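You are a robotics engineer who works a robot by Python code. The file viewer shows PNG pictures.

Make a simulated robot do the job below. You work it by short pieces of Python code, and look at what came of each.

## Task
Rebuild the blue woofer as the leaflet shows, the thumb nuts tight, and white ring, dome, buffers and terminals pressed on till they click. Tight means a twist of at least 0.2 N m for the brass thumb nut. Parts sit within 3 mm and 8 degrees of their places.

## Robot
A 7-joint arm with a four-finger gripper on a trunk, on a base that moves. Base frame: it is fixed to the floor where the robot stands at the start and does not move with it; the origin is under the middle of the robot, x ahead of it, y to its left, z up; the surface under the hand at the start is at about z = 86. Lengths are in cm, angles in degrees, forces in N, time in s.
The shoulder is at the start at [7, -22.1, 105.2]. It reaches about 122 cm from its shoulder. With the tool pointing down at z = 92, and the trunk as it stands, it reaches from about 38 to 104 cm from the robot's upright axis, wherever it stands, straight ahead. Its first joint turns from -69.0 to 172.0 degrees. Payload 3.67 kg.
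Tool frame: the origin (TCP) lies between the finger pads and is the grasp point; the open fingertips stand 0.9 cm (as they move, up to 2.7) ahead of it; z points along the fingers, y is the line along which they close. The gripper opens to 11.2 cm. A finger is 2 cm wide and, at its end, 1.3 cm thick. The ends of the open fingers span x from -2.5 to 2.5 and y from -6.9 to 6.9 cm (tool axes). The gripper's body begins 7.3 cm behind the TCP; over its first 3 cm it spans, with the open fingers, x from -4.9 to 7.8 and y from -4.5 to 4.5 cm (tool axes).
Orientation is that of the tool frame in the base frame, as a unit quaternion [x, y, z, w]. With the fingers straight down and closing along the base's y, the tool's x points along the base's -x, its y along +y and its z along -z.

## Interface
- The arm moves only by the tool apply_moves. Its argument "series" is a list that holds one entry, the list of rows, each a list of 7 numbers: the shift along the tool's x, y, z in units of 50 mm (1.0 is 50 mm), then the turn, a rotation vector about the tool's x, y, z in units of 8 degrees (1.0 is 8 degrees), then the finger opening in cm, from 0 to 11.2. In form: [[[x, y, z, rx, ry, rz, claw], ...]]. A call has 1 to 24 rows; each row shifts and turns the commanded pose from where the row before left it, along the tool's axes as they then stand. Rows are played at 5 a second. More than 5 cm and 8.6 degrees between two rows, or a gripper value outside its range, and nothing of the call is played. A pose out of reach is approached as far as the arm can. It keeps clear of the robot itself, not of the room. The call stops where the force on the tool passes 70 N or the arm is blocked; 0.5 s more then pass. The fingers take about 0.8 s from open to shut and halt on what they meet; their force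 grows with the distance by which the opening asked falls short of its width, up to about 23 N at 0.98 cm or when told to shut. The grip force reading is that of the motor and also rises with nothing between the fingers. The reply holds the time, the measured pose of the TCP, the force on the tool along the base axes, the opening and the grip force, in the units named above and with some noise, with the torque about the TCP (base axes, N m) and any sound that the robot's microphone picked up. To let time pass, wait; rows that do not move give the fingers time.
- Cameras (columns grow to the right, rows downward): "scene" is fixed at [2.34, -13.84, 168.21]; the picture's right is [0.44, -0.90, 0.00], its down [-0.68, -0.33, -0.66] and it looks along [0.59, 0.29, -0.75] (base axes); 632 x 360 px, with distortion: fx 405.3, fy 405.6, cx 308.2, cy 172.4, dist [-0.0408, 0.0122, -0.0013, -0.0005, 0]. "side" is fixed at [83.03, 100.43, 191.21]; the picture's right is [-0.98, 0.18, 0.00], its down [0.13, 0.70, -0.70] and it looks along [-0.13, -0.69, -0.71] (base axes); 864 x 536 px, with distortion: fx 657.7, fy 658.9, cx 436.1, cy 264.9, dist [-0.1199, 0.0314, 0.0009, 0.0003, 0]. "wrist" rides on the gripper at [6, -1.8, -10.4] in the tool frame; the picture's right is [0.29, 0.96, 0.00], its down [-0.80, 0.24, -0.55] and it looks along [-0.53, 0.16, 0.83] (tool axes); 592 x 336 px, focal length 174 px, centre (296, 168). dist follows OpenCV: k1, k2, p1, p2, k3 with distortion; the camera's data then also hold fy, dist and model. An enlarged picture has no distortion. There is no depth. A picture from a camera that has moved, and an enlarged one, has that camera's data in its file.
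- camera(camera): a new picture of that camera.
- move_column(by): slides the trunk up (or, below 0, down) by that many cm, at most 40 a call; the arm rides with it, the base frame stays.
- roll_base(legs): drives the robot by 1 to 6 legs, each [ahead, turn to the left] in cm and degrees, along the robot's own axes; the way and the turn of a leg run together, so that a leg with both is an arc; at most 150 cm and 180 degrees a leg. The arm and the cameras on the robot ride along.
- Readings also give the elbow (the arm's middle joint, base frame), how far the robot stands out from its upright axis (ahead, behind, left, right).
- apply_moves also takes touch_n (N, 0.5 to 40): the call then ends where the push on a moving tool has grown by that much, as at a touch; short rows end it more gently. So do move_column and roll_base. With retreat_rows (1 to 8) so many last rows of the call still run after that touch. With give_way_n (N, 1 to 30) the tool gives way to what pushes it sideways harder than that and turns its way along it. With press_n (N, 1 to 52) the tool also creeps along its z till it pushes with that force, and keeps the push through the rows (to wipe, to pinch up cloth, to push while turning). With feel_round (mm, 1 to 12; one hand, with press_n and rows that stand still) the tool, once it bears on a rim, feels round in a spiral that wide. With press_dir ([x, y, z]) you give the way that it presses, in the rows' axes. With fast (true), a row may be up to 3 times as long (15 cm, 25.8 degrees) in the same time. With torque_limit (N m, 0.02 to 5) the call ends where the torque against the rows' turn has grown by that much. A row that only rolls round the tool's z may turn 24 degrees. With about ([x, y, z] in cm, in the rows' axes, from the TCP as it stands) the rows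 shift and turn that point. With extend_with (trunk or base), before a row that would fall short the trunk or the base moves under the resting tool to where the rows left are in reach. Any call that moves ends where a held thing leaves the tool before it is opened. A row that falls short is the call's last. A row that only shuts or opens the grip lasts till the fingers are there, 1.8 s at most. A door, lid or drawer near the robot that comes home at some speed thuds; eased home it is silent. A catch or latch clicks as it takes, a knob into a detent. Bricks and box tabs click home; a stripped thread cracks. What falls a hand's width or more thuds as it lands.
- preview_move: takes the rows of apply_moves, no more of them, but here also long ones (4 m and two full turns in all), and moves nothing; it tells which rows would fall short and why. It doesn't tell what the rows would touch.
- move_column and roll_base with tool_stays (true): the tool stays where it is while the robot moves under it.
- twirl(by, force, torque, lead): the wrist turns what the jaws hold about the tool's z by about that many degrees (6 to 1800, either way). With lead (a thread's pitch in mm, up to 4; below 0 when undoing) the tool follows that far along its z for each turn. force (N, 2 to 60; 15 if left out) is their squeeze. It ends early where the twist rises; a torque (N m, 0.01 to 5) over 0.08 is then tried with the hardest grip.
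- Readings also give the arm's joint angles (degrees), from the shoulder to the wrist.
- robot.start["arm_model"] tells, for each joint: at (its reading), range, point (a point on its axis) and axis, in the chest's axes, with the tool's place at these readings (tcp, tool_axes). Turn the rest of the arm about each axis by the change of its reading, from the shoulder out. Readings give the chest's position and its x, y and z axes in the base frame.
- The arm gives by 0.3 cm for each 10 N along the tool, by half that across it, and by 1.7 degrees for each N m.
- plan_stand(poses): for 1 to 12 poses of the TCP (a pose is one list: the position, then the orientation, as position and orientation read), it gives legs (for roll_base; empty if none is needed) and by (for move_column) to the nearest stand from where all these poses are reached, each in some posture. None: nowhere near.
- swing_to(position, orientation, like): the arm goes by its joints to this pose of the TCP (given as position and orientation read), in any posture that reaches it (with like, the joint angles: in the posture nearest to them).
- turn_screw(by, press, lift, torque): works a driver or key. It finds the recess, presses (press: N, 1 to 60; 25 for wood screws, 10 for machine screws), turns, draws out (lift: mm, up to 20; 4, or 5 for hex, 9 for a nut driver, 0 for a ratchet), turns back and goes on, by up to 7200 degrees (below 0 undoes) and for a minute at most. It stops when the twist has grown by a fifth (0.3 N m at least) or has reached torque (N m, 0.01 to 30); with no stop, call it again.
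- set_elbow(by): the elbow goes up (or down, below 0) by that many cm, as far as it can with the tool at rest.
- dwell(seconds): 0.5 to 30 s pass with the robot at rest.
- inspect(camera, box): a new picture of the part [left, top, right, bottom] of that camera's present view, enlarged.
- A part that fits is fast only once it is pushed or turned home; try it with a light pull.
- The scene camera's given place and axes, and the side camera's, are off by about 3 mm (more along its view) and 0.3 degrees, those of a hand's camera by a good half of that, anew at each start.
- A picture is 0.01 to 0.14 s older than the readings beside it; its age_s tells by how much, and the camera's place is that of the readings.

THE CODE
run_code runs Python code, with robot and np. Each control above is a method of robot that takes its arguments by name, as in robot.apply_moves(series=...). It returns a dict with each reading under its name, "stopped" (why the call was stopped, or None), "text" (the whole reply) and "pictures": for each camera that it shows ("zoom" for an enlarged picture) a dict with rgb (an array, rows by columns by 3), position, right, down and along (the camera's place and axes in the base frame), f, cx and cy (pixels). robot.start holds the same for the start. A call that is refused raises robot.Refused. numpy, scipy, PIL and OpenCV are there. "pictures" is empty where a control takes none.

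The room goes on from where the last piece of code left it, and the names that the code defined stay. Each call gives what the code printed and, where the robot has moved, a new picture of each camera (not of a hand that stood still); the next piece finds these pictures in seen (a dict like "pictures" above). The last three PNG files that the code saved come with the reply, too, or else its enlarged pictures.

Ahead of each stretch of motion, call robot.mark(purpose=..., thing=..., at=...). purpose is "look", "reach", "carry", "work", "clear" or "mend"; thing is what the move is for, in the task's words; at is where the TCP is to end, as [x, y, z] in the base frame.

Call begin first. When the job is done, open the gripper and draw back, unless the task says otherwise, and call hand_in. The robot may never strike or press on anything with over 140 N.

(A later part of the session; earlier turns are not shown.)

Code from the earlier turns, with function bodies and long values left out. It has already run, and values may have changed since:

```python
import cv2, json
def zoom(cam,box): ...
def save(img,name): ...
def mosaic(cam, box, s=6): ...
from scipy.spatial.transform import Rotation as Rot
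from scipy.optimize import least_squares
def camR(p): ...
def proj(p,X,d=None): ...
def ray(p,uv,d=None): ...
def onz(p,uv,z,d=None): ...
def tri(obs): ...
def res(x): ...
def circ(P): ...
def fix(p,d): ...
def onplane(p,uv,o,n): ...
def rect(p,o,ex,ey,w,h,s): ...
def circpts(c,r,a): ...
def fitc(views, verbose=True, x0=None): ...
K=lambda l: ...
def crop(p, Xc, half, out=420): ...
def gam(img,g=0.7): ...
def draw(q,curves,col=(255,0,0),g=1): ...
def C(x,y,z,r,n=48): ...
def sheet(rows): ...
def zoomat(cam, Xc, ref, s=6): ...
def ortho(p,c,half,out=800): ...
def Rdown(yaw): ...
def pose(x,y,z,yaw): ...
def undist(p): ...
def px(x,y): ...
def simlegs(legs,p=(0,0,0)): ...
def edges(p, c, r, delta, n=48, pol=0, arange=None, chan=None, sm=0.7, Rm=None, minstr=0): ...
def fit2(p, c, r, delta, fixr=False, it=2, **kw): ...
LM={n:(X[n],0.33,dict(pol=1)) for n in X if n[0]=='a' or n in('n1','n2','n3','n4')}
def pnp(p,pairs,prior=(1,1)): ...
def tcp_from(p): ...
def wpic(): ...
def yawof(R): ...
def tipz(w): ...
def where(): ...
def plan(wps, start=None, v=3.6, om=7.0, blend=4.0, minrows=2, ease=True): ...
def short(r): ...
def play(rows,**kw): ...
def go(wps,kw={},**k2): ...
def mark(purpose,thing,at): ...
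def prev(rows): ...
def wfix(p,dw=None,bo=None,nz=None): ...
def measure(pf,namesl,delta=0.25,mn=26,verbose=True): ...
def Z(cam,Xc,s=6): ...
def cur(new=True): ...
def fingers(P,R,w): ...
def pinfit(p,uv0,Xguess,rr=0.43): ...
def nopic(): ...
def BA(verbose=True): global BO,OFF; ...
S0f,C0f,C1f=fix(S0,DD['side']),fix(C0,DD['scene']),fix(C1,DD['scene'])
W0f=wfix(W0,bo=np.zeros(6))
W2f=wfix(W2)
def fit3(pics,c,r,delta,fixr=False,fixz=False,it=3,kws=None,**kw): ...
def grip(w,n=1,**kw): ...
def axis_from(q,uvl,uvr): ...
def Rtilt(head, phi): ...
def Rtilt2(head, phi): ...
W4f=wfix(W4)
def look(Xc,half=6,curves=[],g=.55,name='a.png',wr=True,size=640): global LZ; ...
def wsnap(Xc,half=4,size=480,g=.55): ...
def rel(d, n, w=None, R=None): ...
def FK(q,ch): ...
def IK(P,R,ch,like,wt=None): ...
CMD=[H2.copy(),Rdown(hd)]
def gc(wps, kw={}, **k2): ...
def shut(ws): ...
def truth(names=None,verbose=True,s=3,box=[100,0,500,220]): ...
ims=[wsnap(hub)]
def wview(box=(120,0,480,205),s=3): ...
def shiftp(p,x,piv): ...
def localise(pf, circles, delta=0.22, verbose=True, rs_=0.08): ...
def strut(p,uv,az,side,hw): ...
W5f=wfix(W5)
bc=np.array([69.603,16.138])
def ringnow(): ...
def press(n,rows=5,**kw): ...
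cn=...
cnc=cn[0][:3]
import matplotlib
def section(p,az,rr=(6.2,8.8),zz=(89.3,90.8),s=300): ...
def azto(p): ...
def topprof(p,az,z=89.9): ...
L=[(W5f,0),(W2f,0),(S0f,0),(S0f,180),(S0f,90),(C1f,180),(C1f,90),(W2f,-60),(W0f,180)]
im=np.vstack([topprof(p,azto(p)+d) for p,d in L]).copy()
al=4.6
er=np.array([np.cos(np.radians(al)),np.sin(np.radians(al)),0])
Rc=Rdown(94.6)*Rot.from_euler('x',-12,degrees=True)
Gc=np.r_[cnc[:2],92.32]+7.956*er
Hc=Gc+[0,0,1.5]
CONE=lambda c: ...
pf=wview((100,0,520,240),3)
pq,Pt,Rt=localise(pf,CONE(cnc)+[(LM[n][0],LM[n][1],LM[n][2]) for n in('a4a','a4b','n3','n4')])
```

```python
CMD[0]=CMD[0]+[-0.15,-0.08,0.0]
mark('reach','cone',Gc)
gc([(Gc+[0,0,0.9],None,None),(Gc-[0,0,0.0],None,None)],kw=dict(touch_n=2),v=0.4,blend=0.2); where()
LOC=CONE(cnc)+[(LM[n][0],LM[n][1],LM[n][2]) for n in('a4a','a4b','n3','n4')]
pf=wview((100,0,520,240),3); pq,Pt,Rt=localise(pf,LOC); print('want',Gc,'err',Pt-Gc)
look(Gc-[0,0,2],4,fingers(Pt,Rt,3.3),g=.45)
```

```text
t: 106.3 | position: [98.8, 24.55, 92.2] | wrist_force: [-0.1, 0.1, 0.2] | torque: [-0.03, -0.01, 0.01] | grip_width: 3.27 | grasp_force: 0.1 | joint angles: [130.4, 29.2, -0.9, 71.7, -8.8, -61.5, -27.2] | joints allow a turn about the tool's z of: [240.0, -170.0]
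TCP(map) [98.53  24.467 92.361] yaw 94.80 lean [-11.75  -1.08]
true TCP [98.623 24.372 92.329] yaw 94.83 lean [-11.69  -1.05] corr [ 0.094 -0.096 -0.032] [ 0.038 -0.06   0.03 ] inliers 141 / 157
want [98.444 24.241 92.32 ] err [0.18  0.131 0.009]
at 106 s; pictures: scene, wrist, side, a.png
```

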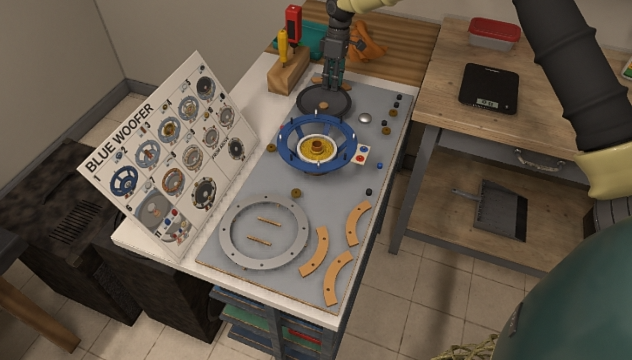

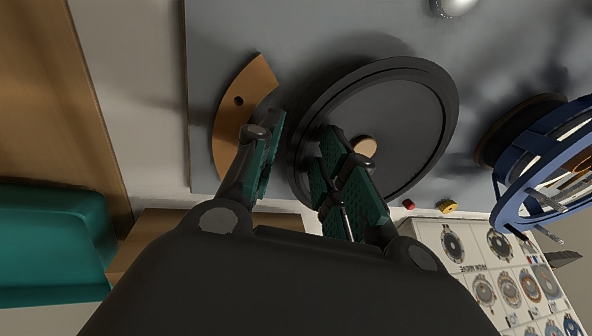

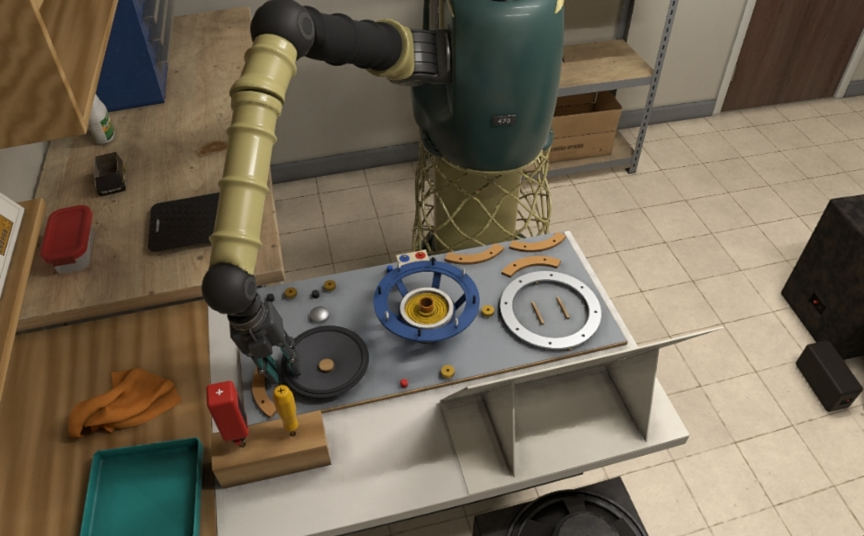

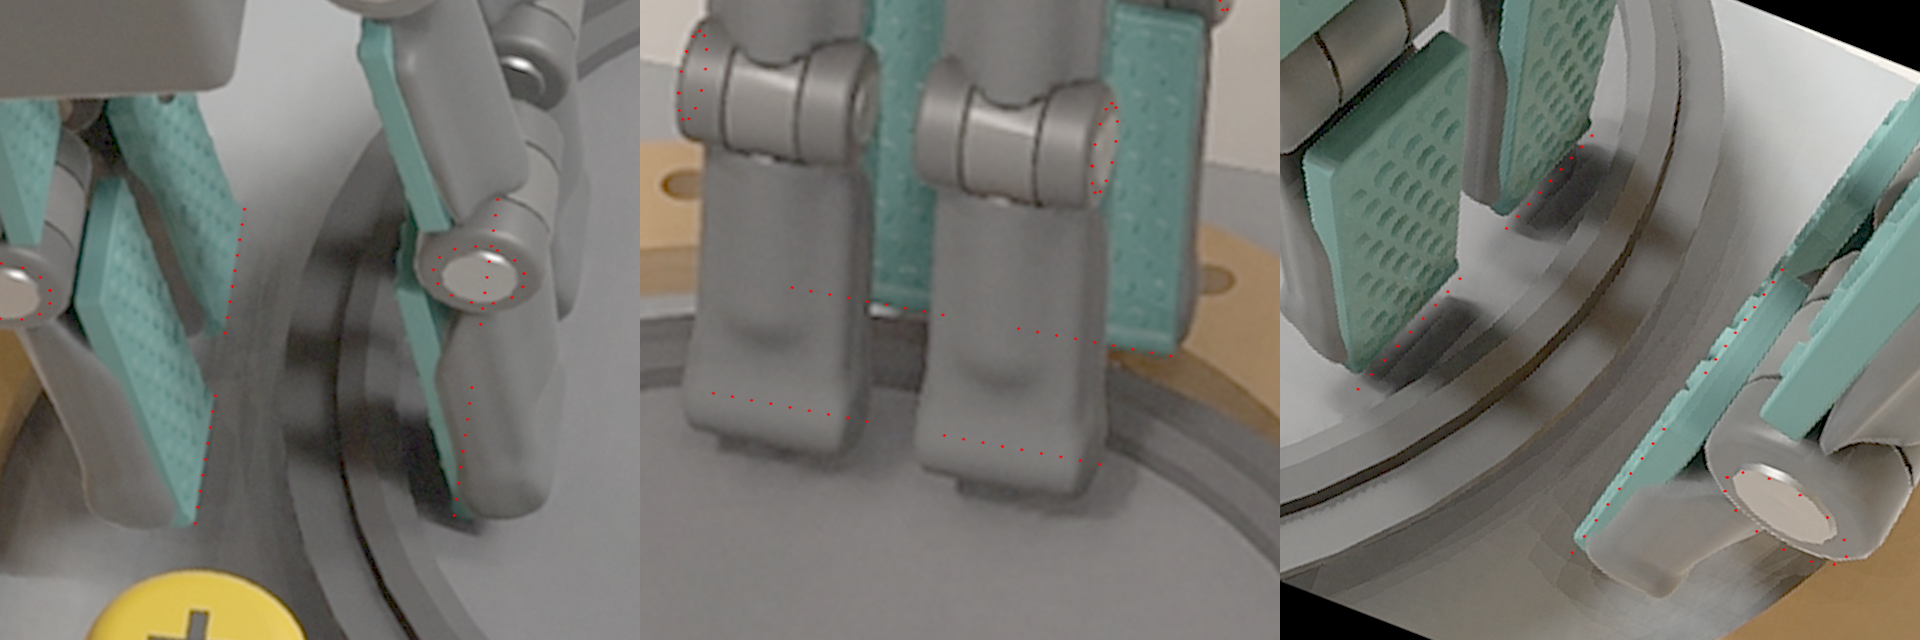

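```python
CMD[0]=CMD[0]+[0.17,0.11,0.04]
gc([(Gc,None,2.55)],v=0.4,minrows=2,ease=False); where()
pf=wview((100,0,520,240),3); pq,Pt,Rt=localise(pf,LOC); print('err',Pt-Gc)
assert np.abs(Pt-Gc).max()<0.13
for w in (2.15,1.8,1.4,1.0):
    r=shut([w])
    if r['grasp_force']>14 or (w<1.5 and r['grip_width']<1.5): break
where(); look(Gc-[0,0,2],4,g=.45)
```

```text
t: 107.2 | position: [98.6, 24.32, 92.19] | wrist_force: [-0.3, -1.2, 0.0] | torque: [0.0, 0.0, 0.0] | grip_width: 2.55 | grasp_force: 0.1 | joint angles: [130.6, 29.2, -1.0, 72.2, -8.8, -61.3, -27.1] | joints allow a turn about the tool's z of: [240.0, -170.0]
TCP(map) [98.44  24.183 92.298] yaw 94.92 lean [-11.68  -1.07]
true TCP [98.454 24.221 92.299] yaw 94.85 lean [-11.73  -1.06] corr [0.014 0.039 0.001] [ 0.003  0.046 -0.071] inliers 151 / 167
err [ 0.011 -0.02  -0.021]
t: 107.7 | position: [98.57, 24.3, 92.22] | wrist_force: [0.0, -0.7, -0.1] | mean force: [-0.18, -0.39, 0.29] | torque: [-0.01, 0.0, 0.03] | grip_width: 2.18 | grasp_force: 0.1 | joint angles: [130.6, 29.2, -1.0, 72.2, -8.8, -61.3, -27.1] | joints allow a turn about the tool's z of: [240.0, -170.0]
t: 108.3 | position: [98.55, 24.28, 92.24] | wrist_force: [0.2, 0.6, 0.0] | mean force: [0.04, 0.01, 0.01] | torque: [0.02, 0.0, -0.01] | grip_width: 1.94 | grasp_force: 2.0 | joint angles: [130.7, 29.2, -1.0, 72.2, -8.8, -61.3, -27.1] | joints allow a turn about the tool's z of: [240.0, -170.0]
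t: 108.9 | position: [98.55, 24.27, 92.21] | wrist_force: [0.2, 1.3, 0.6] | mean force: [0.3, 0.28, 0.51] | torque: [-0.01, 0.02, -0.05] | grip_width: 1.91 | grasp_force: 10.8 | joint angles: [130.7, 29.3, -1.0, 72.2, -8.8, -61.3, -27.1] | joints allow a turn about the tool's z of: [240.0, -170.0]
t: 109.5 | position: [98.49, 24.47, 92.33] | wrist_force: [0.6, 0.1, 0.7] | mean force: [0.48, -0.14, 0.77] | torque: [0.02, 0.01, 0.01] | grip_width: 1.91 | grasp_force: 17.7 | joint angles: [130.5, 29.3, -0.9, 71.9, -8.7, -61.6, -27.2] | joints allow a turn about the tool's z of: [240.0, -170.0]
TCP(map) [98.41  24.294 92.327] yaw 94.78 lean [-11.87  -1.21]
at 110 s; pictures: scene, wrist, side, a.png
```

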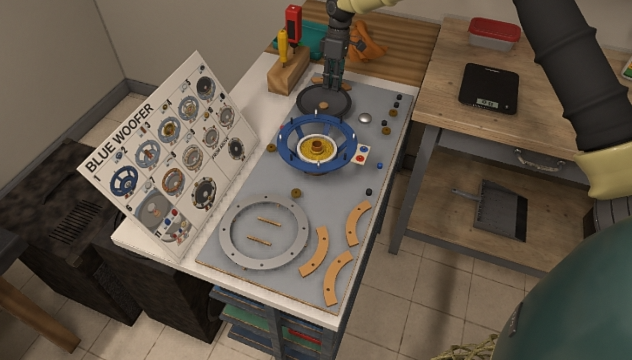

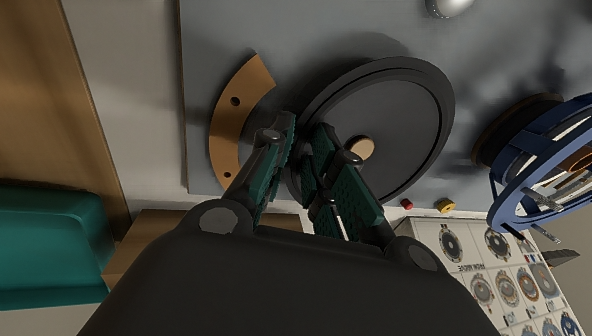

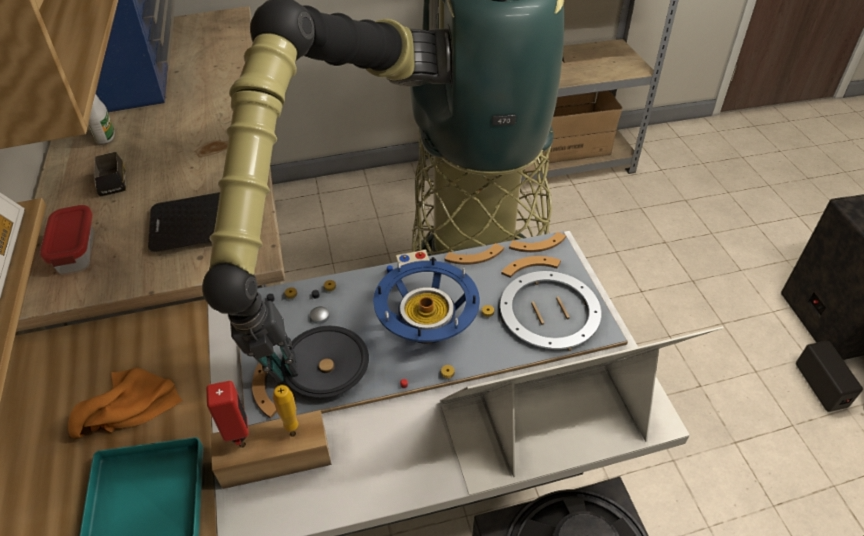

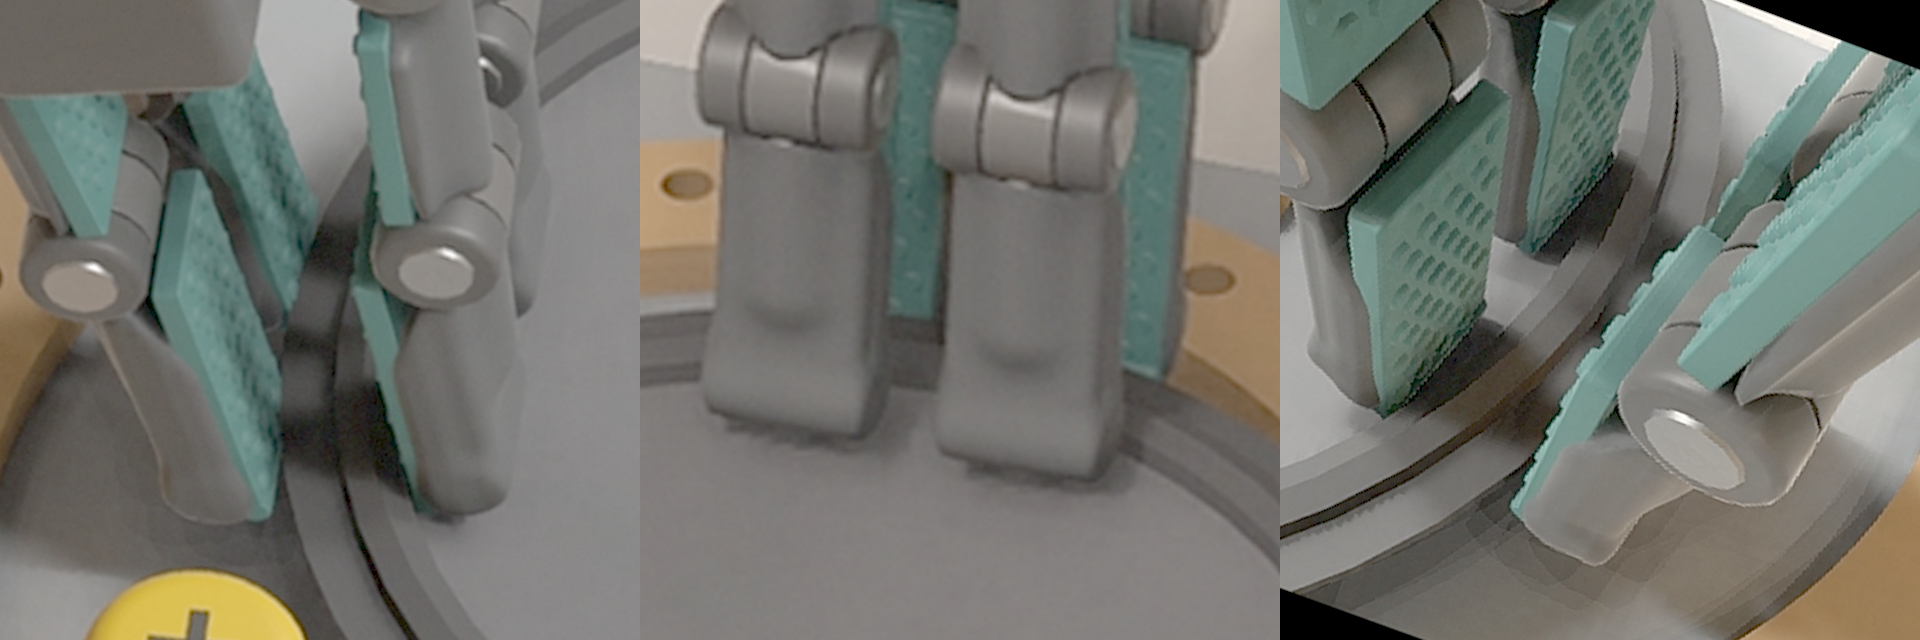

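```python
def fitpose(pics,c,circs,delta=0.25,it=4,Rm=np.eye(3),verbose=True):
    # circs: (dz, r, kw) about a common axis; returns centre and rotation
    x=np.r_[c,0,0].astype(float); R0_=Rm.copy()
    for i in range(it):
        Rm=Rot.from_rotvec([x[3],x[4],0]).as_matrix()@R0_; E=[]
        for p in pics:
            for dz,rr,kw in circs:
                uv,st,_=edges(p,x[:3]+Rm[:,2]*dz,rr,delta,n=int(np.clip(rr*20,30,160)),Rm=Rm,minstr=1.5,**kw)
                if len(uv)>3: E.append((p,dz,rr,uv))
        def rs(y):
            Rm=Rot.from_rotvec([y[3],y[4],0]).as_matrix()@R0_; o=[]
            for p,dz,rr,uv in E:
                cc=y[:3]+Rm[:,2]*dz; o.append(np.linalg.norm(onplane(p,uv,cc,Rm[:,2])-cc,axis=1)-rr)
            return np.concatenate(o)
        s=least_squares(rs,x,loss='cauchy',f_scale=0.06 if i==0 else 0.02,x_scale=[1,1,1,.1,.1]); x=s.x; delta=max(delta*.6,.06)
    Rm=Rot.from_rotvec([x[3],x[4],0]).as_matrix()@R0_
    if verbose: print('centre',x[:3],'axis lean',np.degrees(Rm[:2,2]).round(2),'inliers',int((abs(s.fun)<.03).sum()),'/',len(s.fun))
    return x[:3],Rm
CC=[(0,8.362,{}),(0.25,6.97,{}),(0.25,7.69,{})]
mark('carry','cone',Gc+[0,0,3])
gc([(Gc+[0,0,3],None,None)],v=0.7); P,R=where()
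c1=cnc+[0,0,3]; zs,zc=Z('side',c1),Z('scene',c1)
c1,Rm=fitpose([zs,zc],c1,CC[:1],0.35); c1,Rm=fitpose([zs,zc],c1,CC,0.1,Rm=Rm)
def CT(c,Rm,dz,rr,n=90): return C(0,0,dz,rr,n)@Rm.T+c
save(np.hstack([draw(crop(p,c1,10,900),[CT(c1,Rm,0,8.362)],g=.5) for p in(zs,zc)]),'a.png')
```

```text
t: 111.2 | position: [98.49, 24.52, 95.26] | wrist_force: [-0.2, -0.3, 0.1] | torque: [0.01, -0.04, 0.03] | grip_width: 1.91 | grasp_force: 17.2 | joint angles: [132.6, 28.8, -1.3, 71.8, -8.7, -63.6, -26.7] | joints allow a turn about the tool's z of: [240.0, -170.0]
TCP(map) [98.336 24.255 95.382] yaw 94.74 lean [-11.81  -1.1 ]
centre [90.508 23.568 92.784] axis lean [-1.15 -0.25] inliers 230 / 273
centre [90.516 23.563 92.785] axis lean [-1.05 -0.33] inliers 636 / 740
at 111 s; pictures: scene, wrist, side, a.png
```

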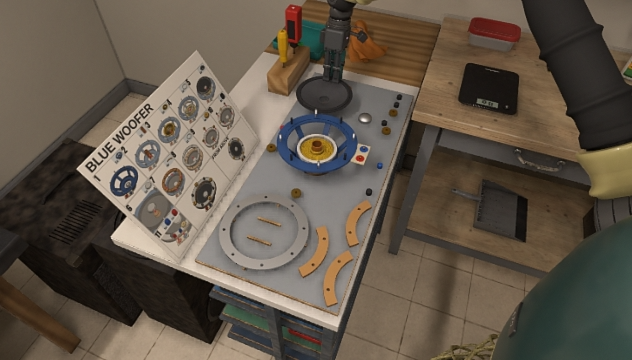

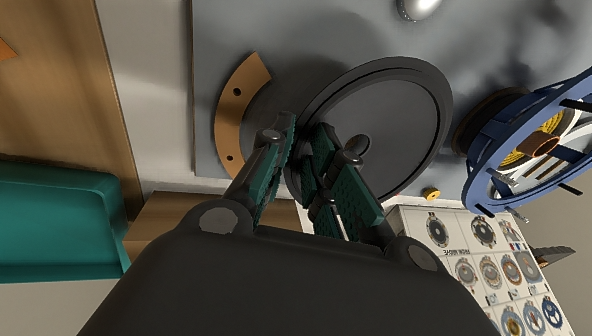

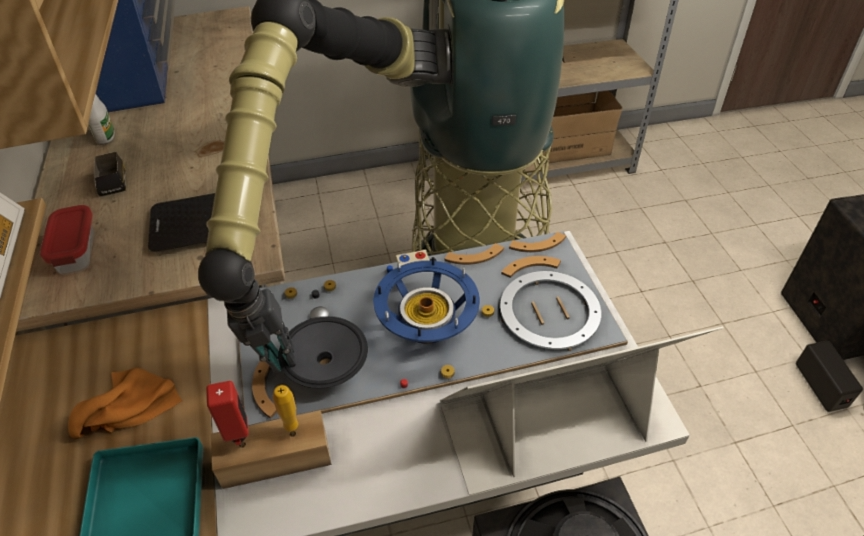

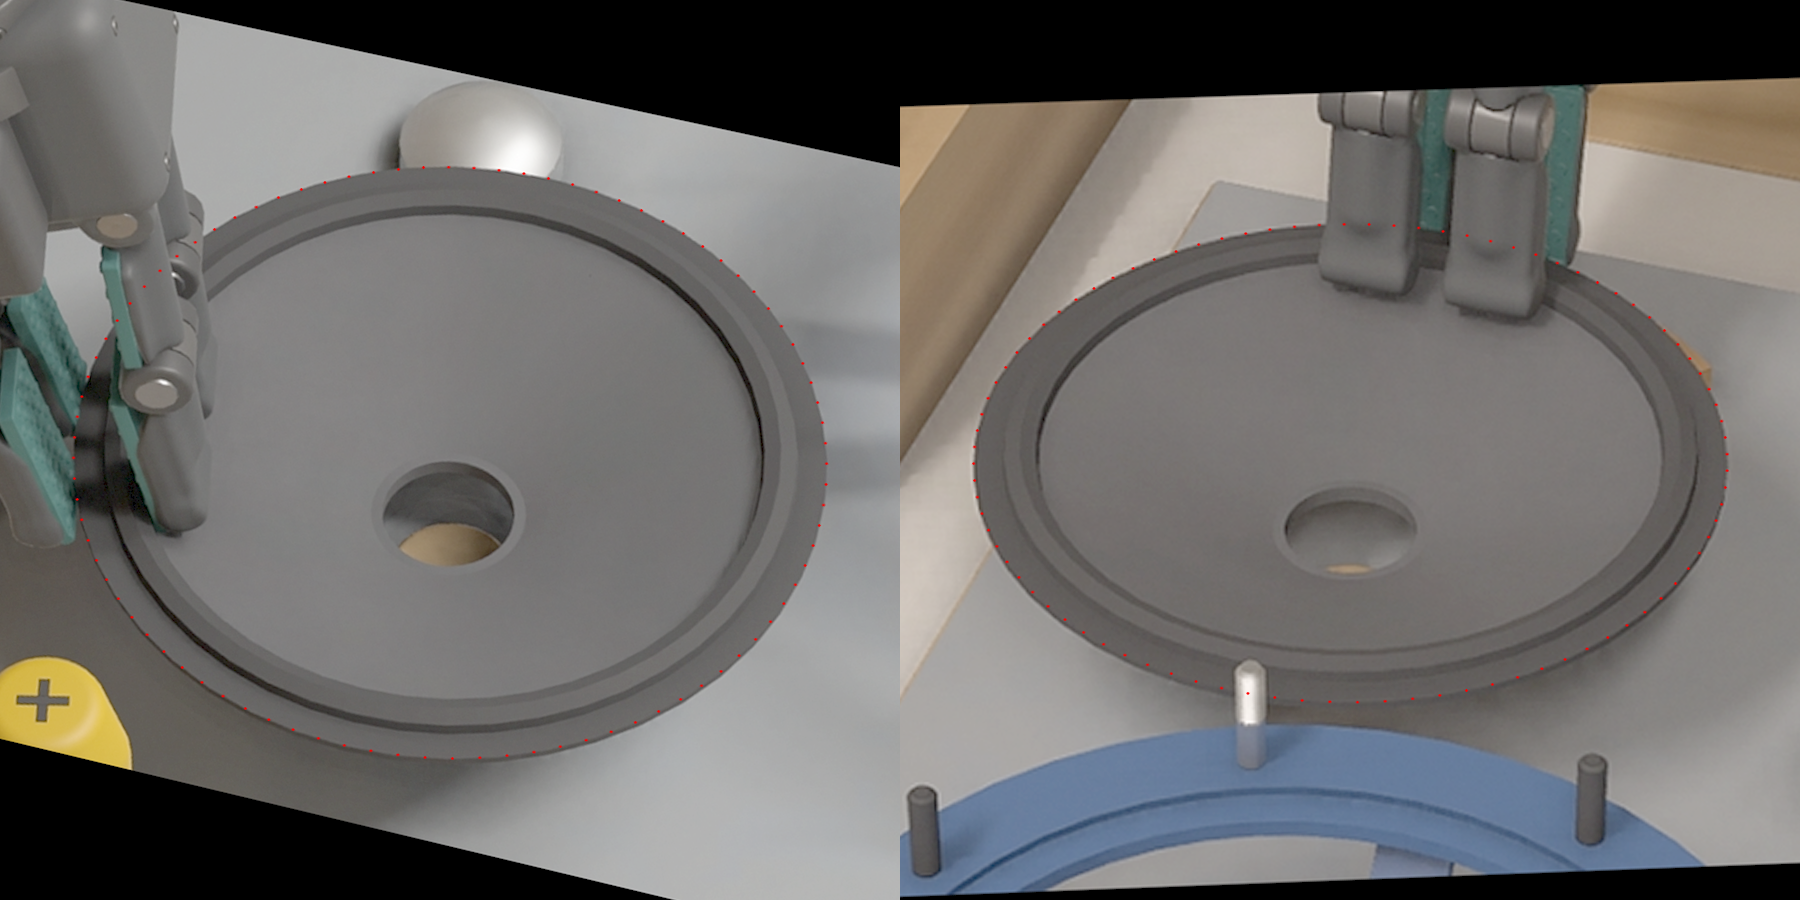

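```python
zs,zc=Z('side',np.r_[bc,93.8]),Z('scene',np.r_[bc,93.8])
o=fit3([zs,zc],np.r_[bc,93.78],1.237,0.2,pol=1,fixr=True); print('coil',o); coil=o[0][:3]
neck=c1-Rm[:,2]*2.6
d=np.r_[coil[:2]-neck[:2],97.0-c1[2]]; T=CMD[0]+d; print(d,T)
mark('carry','cone',T)
gc([(CMD[0]+[0,0,8.3],None,None),(np.r_[T[:2],CMD[0][2]+8.3],None,None),(T+[0,0,1.2],None,None)],v=2.0,blend=2.2)
gc([(T,None,None)],kw=dict(touch_n=2),v=0.35,ease=False); where()
def conenow(c,Rm):
    zs,zc=Z('side',c),Z('scene',c)
    c,Rm=fitpose([zs,zc],c,CC[:1],0.3,Rm=Rm,verbose=False); c,Rm=fitpose([zs,zc],c,CC,0.1,Rm=Rm)
    print('neck',c-Rm[:,2]*2.6)
    save(np.hstack([draw(crop(p,c,11,900),[CT(c,Rm,0,8.362),C(*coil,1.41,24)],g=.5) for p in(zs,zc)]),'a.png'); return c,Rm
c2,Rm=conenow(c1+d,Rm)
```

```text
coil (array([69.656, 16.151, 93.789,  1.237]), 0.001, 98)
[-20.908  -7.426   4.215] [77.536 16.814 99.535]
t: 115.6 | position: [77.69, 16.83, 100.86] | wrist_force: [0.3, -0.2, 0.0] | torque: [0.0, -0.04, 0.0] | grip_width: 1.91 | grasp_force: 17.4 | joint angles: [147.6, 18.7, 1.0, 98.3, -6.1, -52.2, -14.1] | joints allow a turn about the tool's z of: [180.0, -190.0]
t: 117.0 | position: [77.61, 16.85, 99.63] | wrist_force: [-0.2, -0.4, -0.8] | torque: [0.01, -0.02, 0.03] | grip_width: 1.91 | grasp_force: 17.7 | joint angles: [146.6, 18.8, 1.0, 98.4, -6.2, -51.1, -14.3] | joints allow a turn about the tool's z of: [190.0, -190.0]
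TCP(map) [77.724 16.983 99.643] yaw 94.82 lean [-11.89  -1.06]
centre [69.803 16.173 97.023] axis lean [-1.27 -0.29] inliers 621 / 741
neck [69.861 16.186 94.423]
at 117 s; pictures: scene, wrist, side, a.png
```

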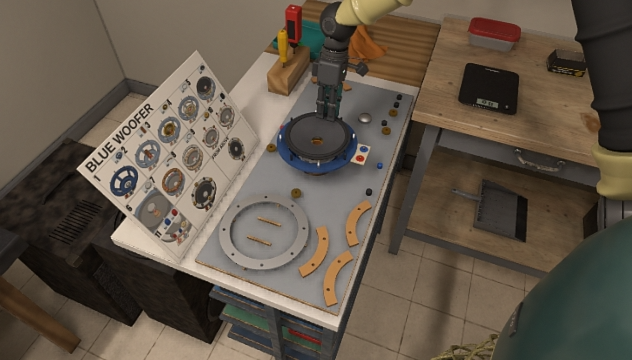

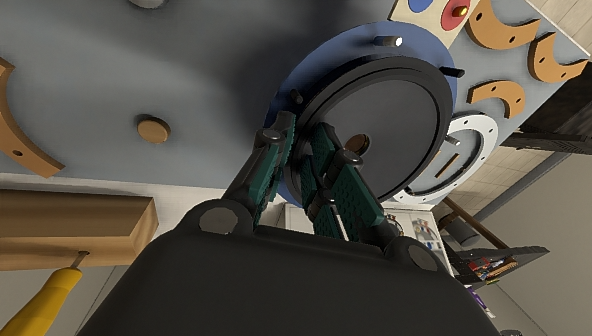

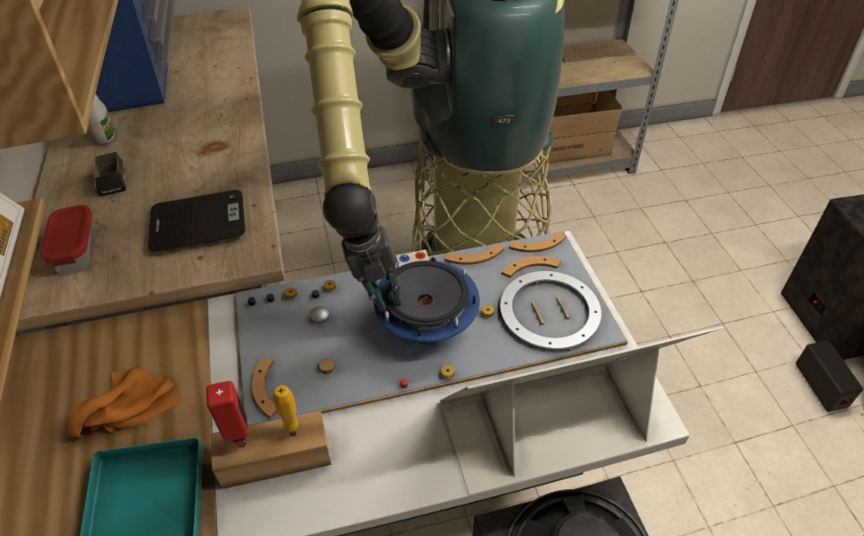

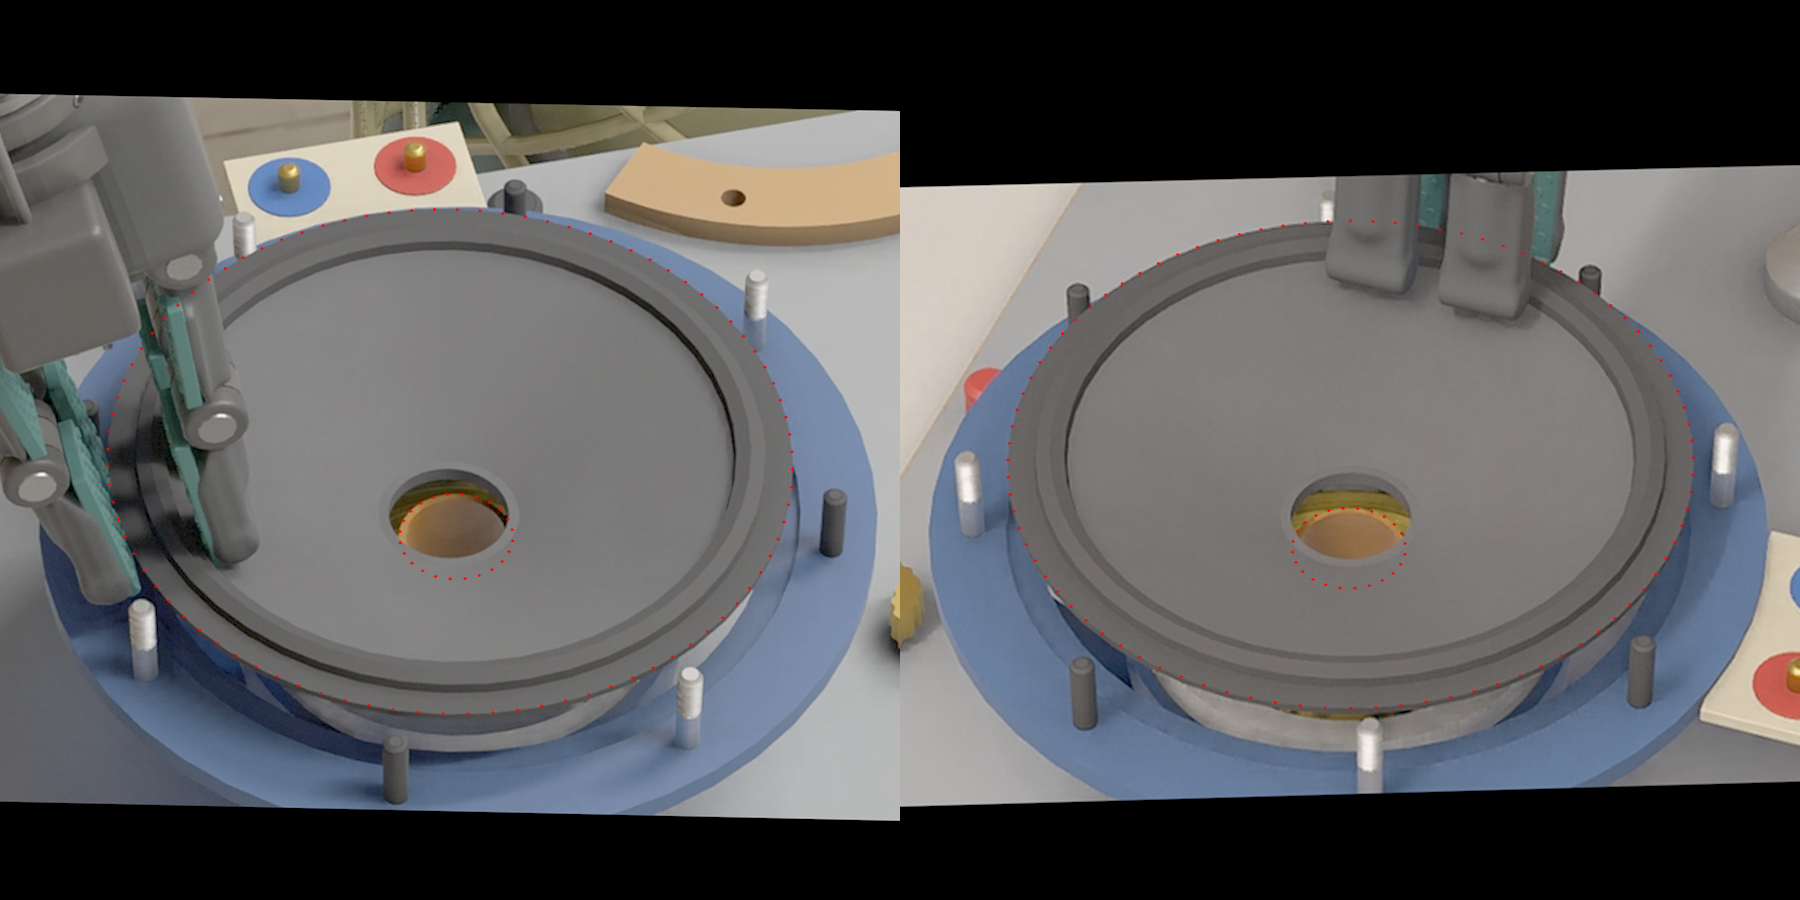

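```python
dd=np.array([-0.2,-0.035,-0.3])
gc([(CMD[0]+dd,None,None)],v=0.2,minrows=2,ease=False); c2,Rm=conenow(c2+dd,Rm)
```

```text
t: 118.3 | position: [77.51, 16.84, 99.1] | wrist_force: [0.5, -0.3, -0.1] | torque: [-0.01, -0.01, -0.02] | grip_width: 1.91 | grasp_force: 17.4 | joint angles: [146.6, 18.7, 1.0, 98.8, -6.2, -50.7, -14.2] | joints allow a turn about the tool's z of: [190.0, -200.0]
centre [69.539 16.032 96.754] axis lean [-1.28 -0.3 ] inliers 644 / 743
neck [69.597 16.046 94.154]
at 118 s; pictures: scene, wrist, side, a.png
```

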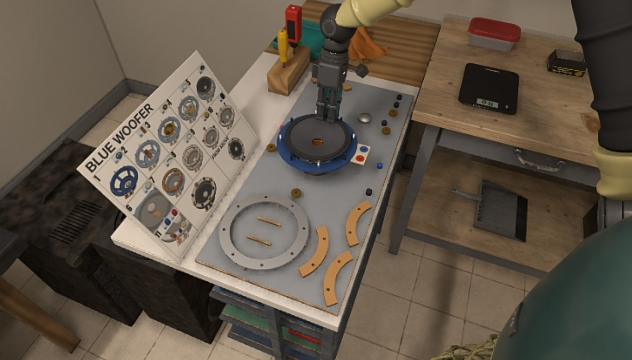

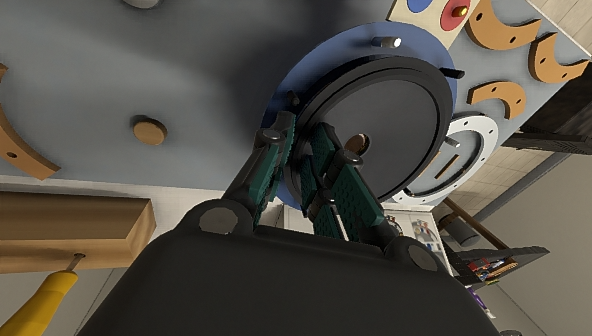

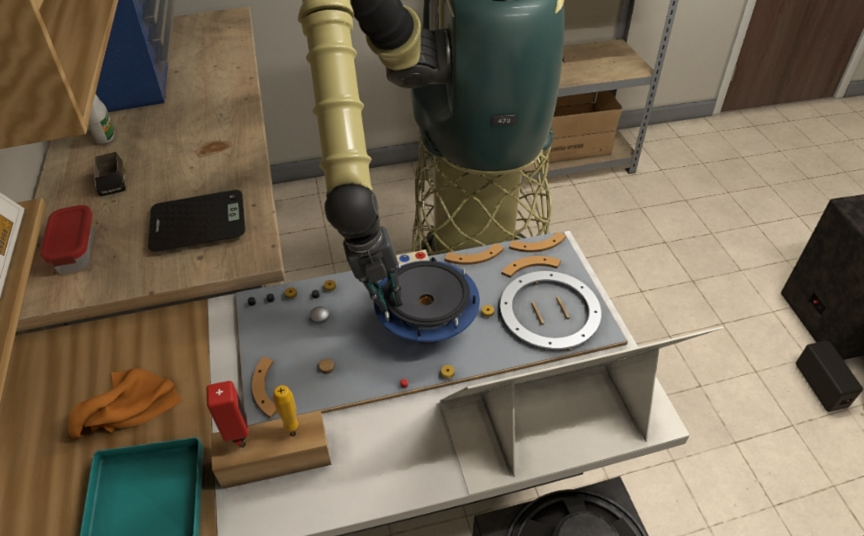

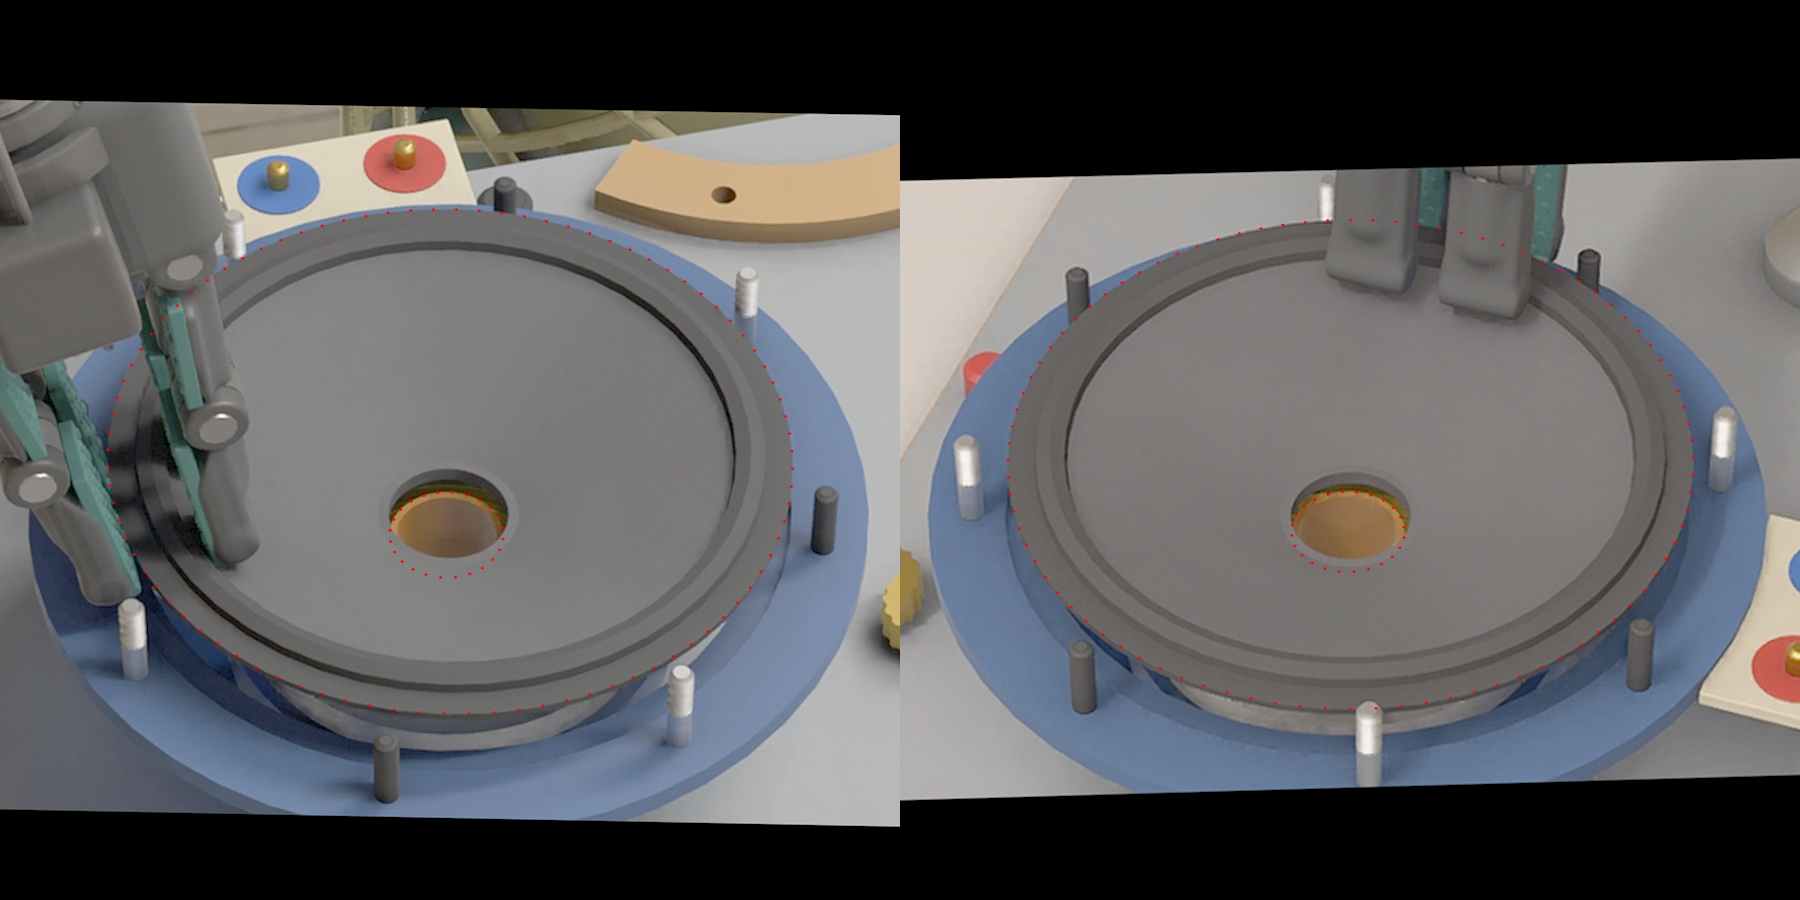

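```python
dd=np.array([0.035,0.07,-0.5])
gc([(CMD[0]+dd*[1,1,0.1],None,None),(CMD[0]+dd,None,None)],kw=dict(touch_n=1.5),v=0.15,blend=0.02,ease=False); c2,Rm=conenow(c2+dd,Rm)
```

```text
t: 119.6 | position: [77.41, 16.82, 98.94] | wrist_force: [0.0, 0.2, -0.1] | torque: [0.0, -0.03, 0.0] | grip_width: 1.91 | grasp_force: 17.1 | joint angles: [146.3, 18.7, 1.1, 98.8, -6.2, -50.5, -14.2] | joints allow a turn about the tool's z of: [190.0, -200.0] | stopped in row 4: the force on the tool changed by as much as was asked; the commanded pose now lies on the row's line, as far along as the tool got
centre [69.462 16.121 96.47 ] axis lean [-1.31 -0.29] inliers 670 / 755
neck [69.521 16.134 93.871]
at 120 s; pictures: scene, wrist, side, a.png
```

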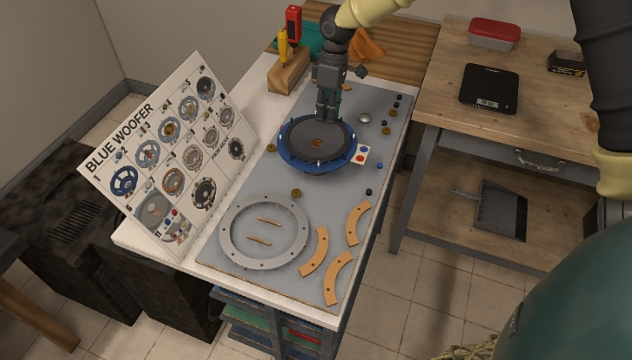

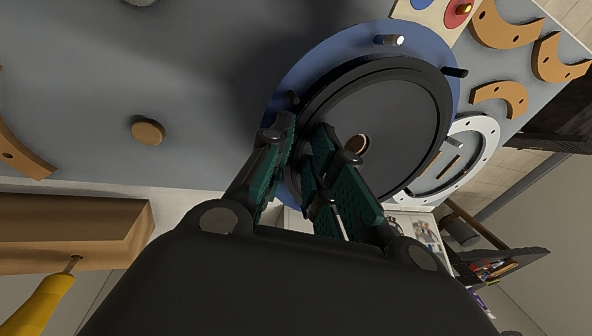

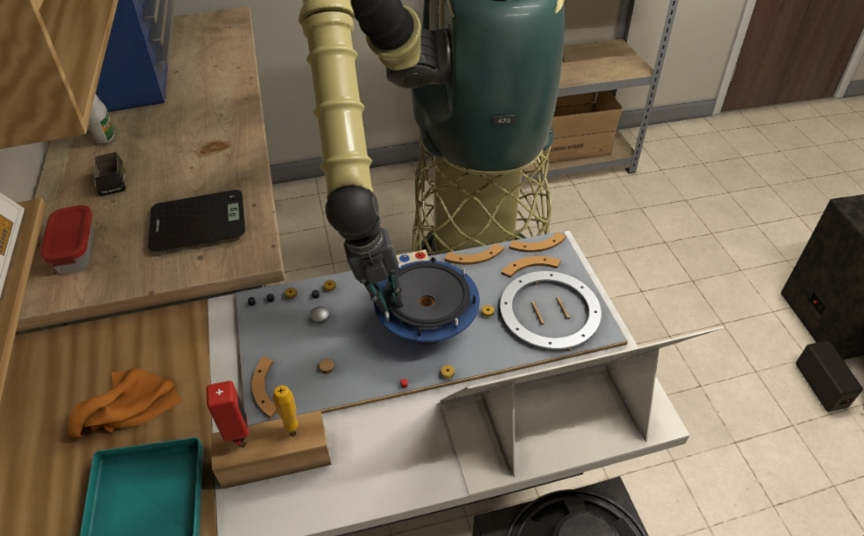

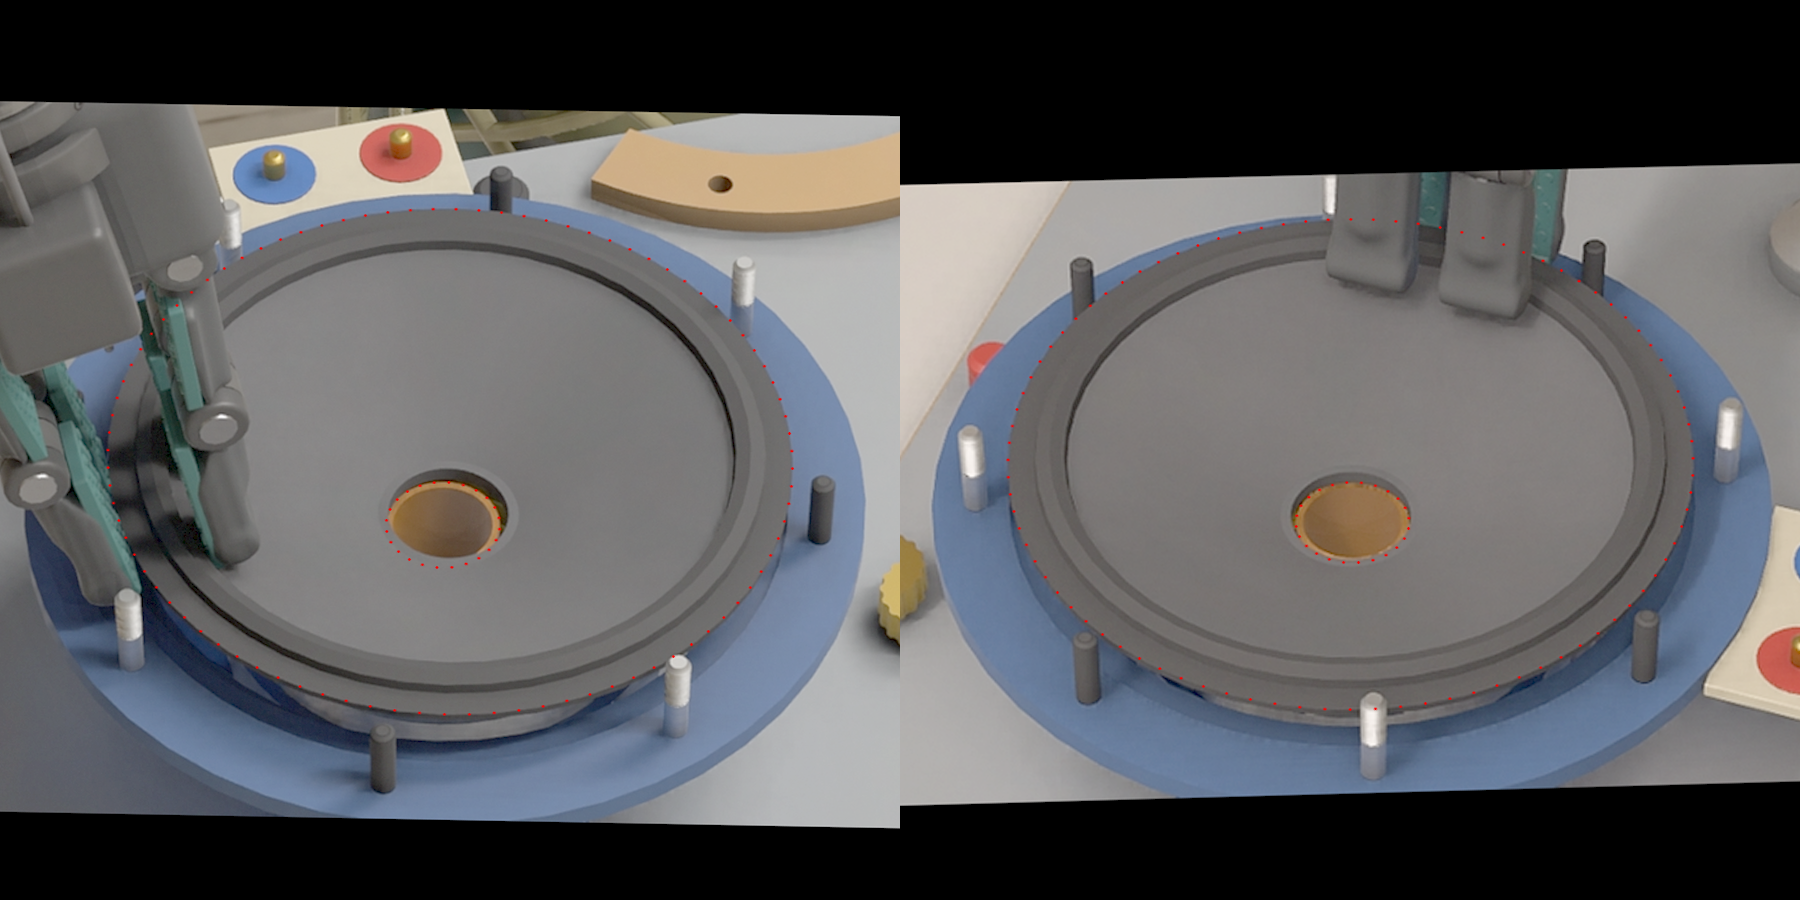

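```python
rows=rel([0.13,0.02,0.04],1)+rel([0,0,0],2)+rel([0,0,-0.45],3)
r=play(rows,touch_n=2); c2,Rm=conenow(c2+[0.13,0.02,-0.4],Rm)
```

```text
t: 121.1 | position: [77.59, 16.94, 98.51] | wrist_force: [-1.2, 0.0, -0.2] | torque: [-0.03, 0.0, 0.03] | grip_width: 1.91 | grasp_force: 17.4 | joint angles: [145.9, 18.9, 1.0, 98.6, -6.2, -50.2, -14.4] | joints allow a turn about the tool's z of: [190.0, -190.0]
centre [69.697 16.21  96.002] axis lean [-1.28 -0.26] inliers 678 / 765
neck [69.755 16.222 93.403]
at 121 s; pictures: scene, wrist, side, a.png
```

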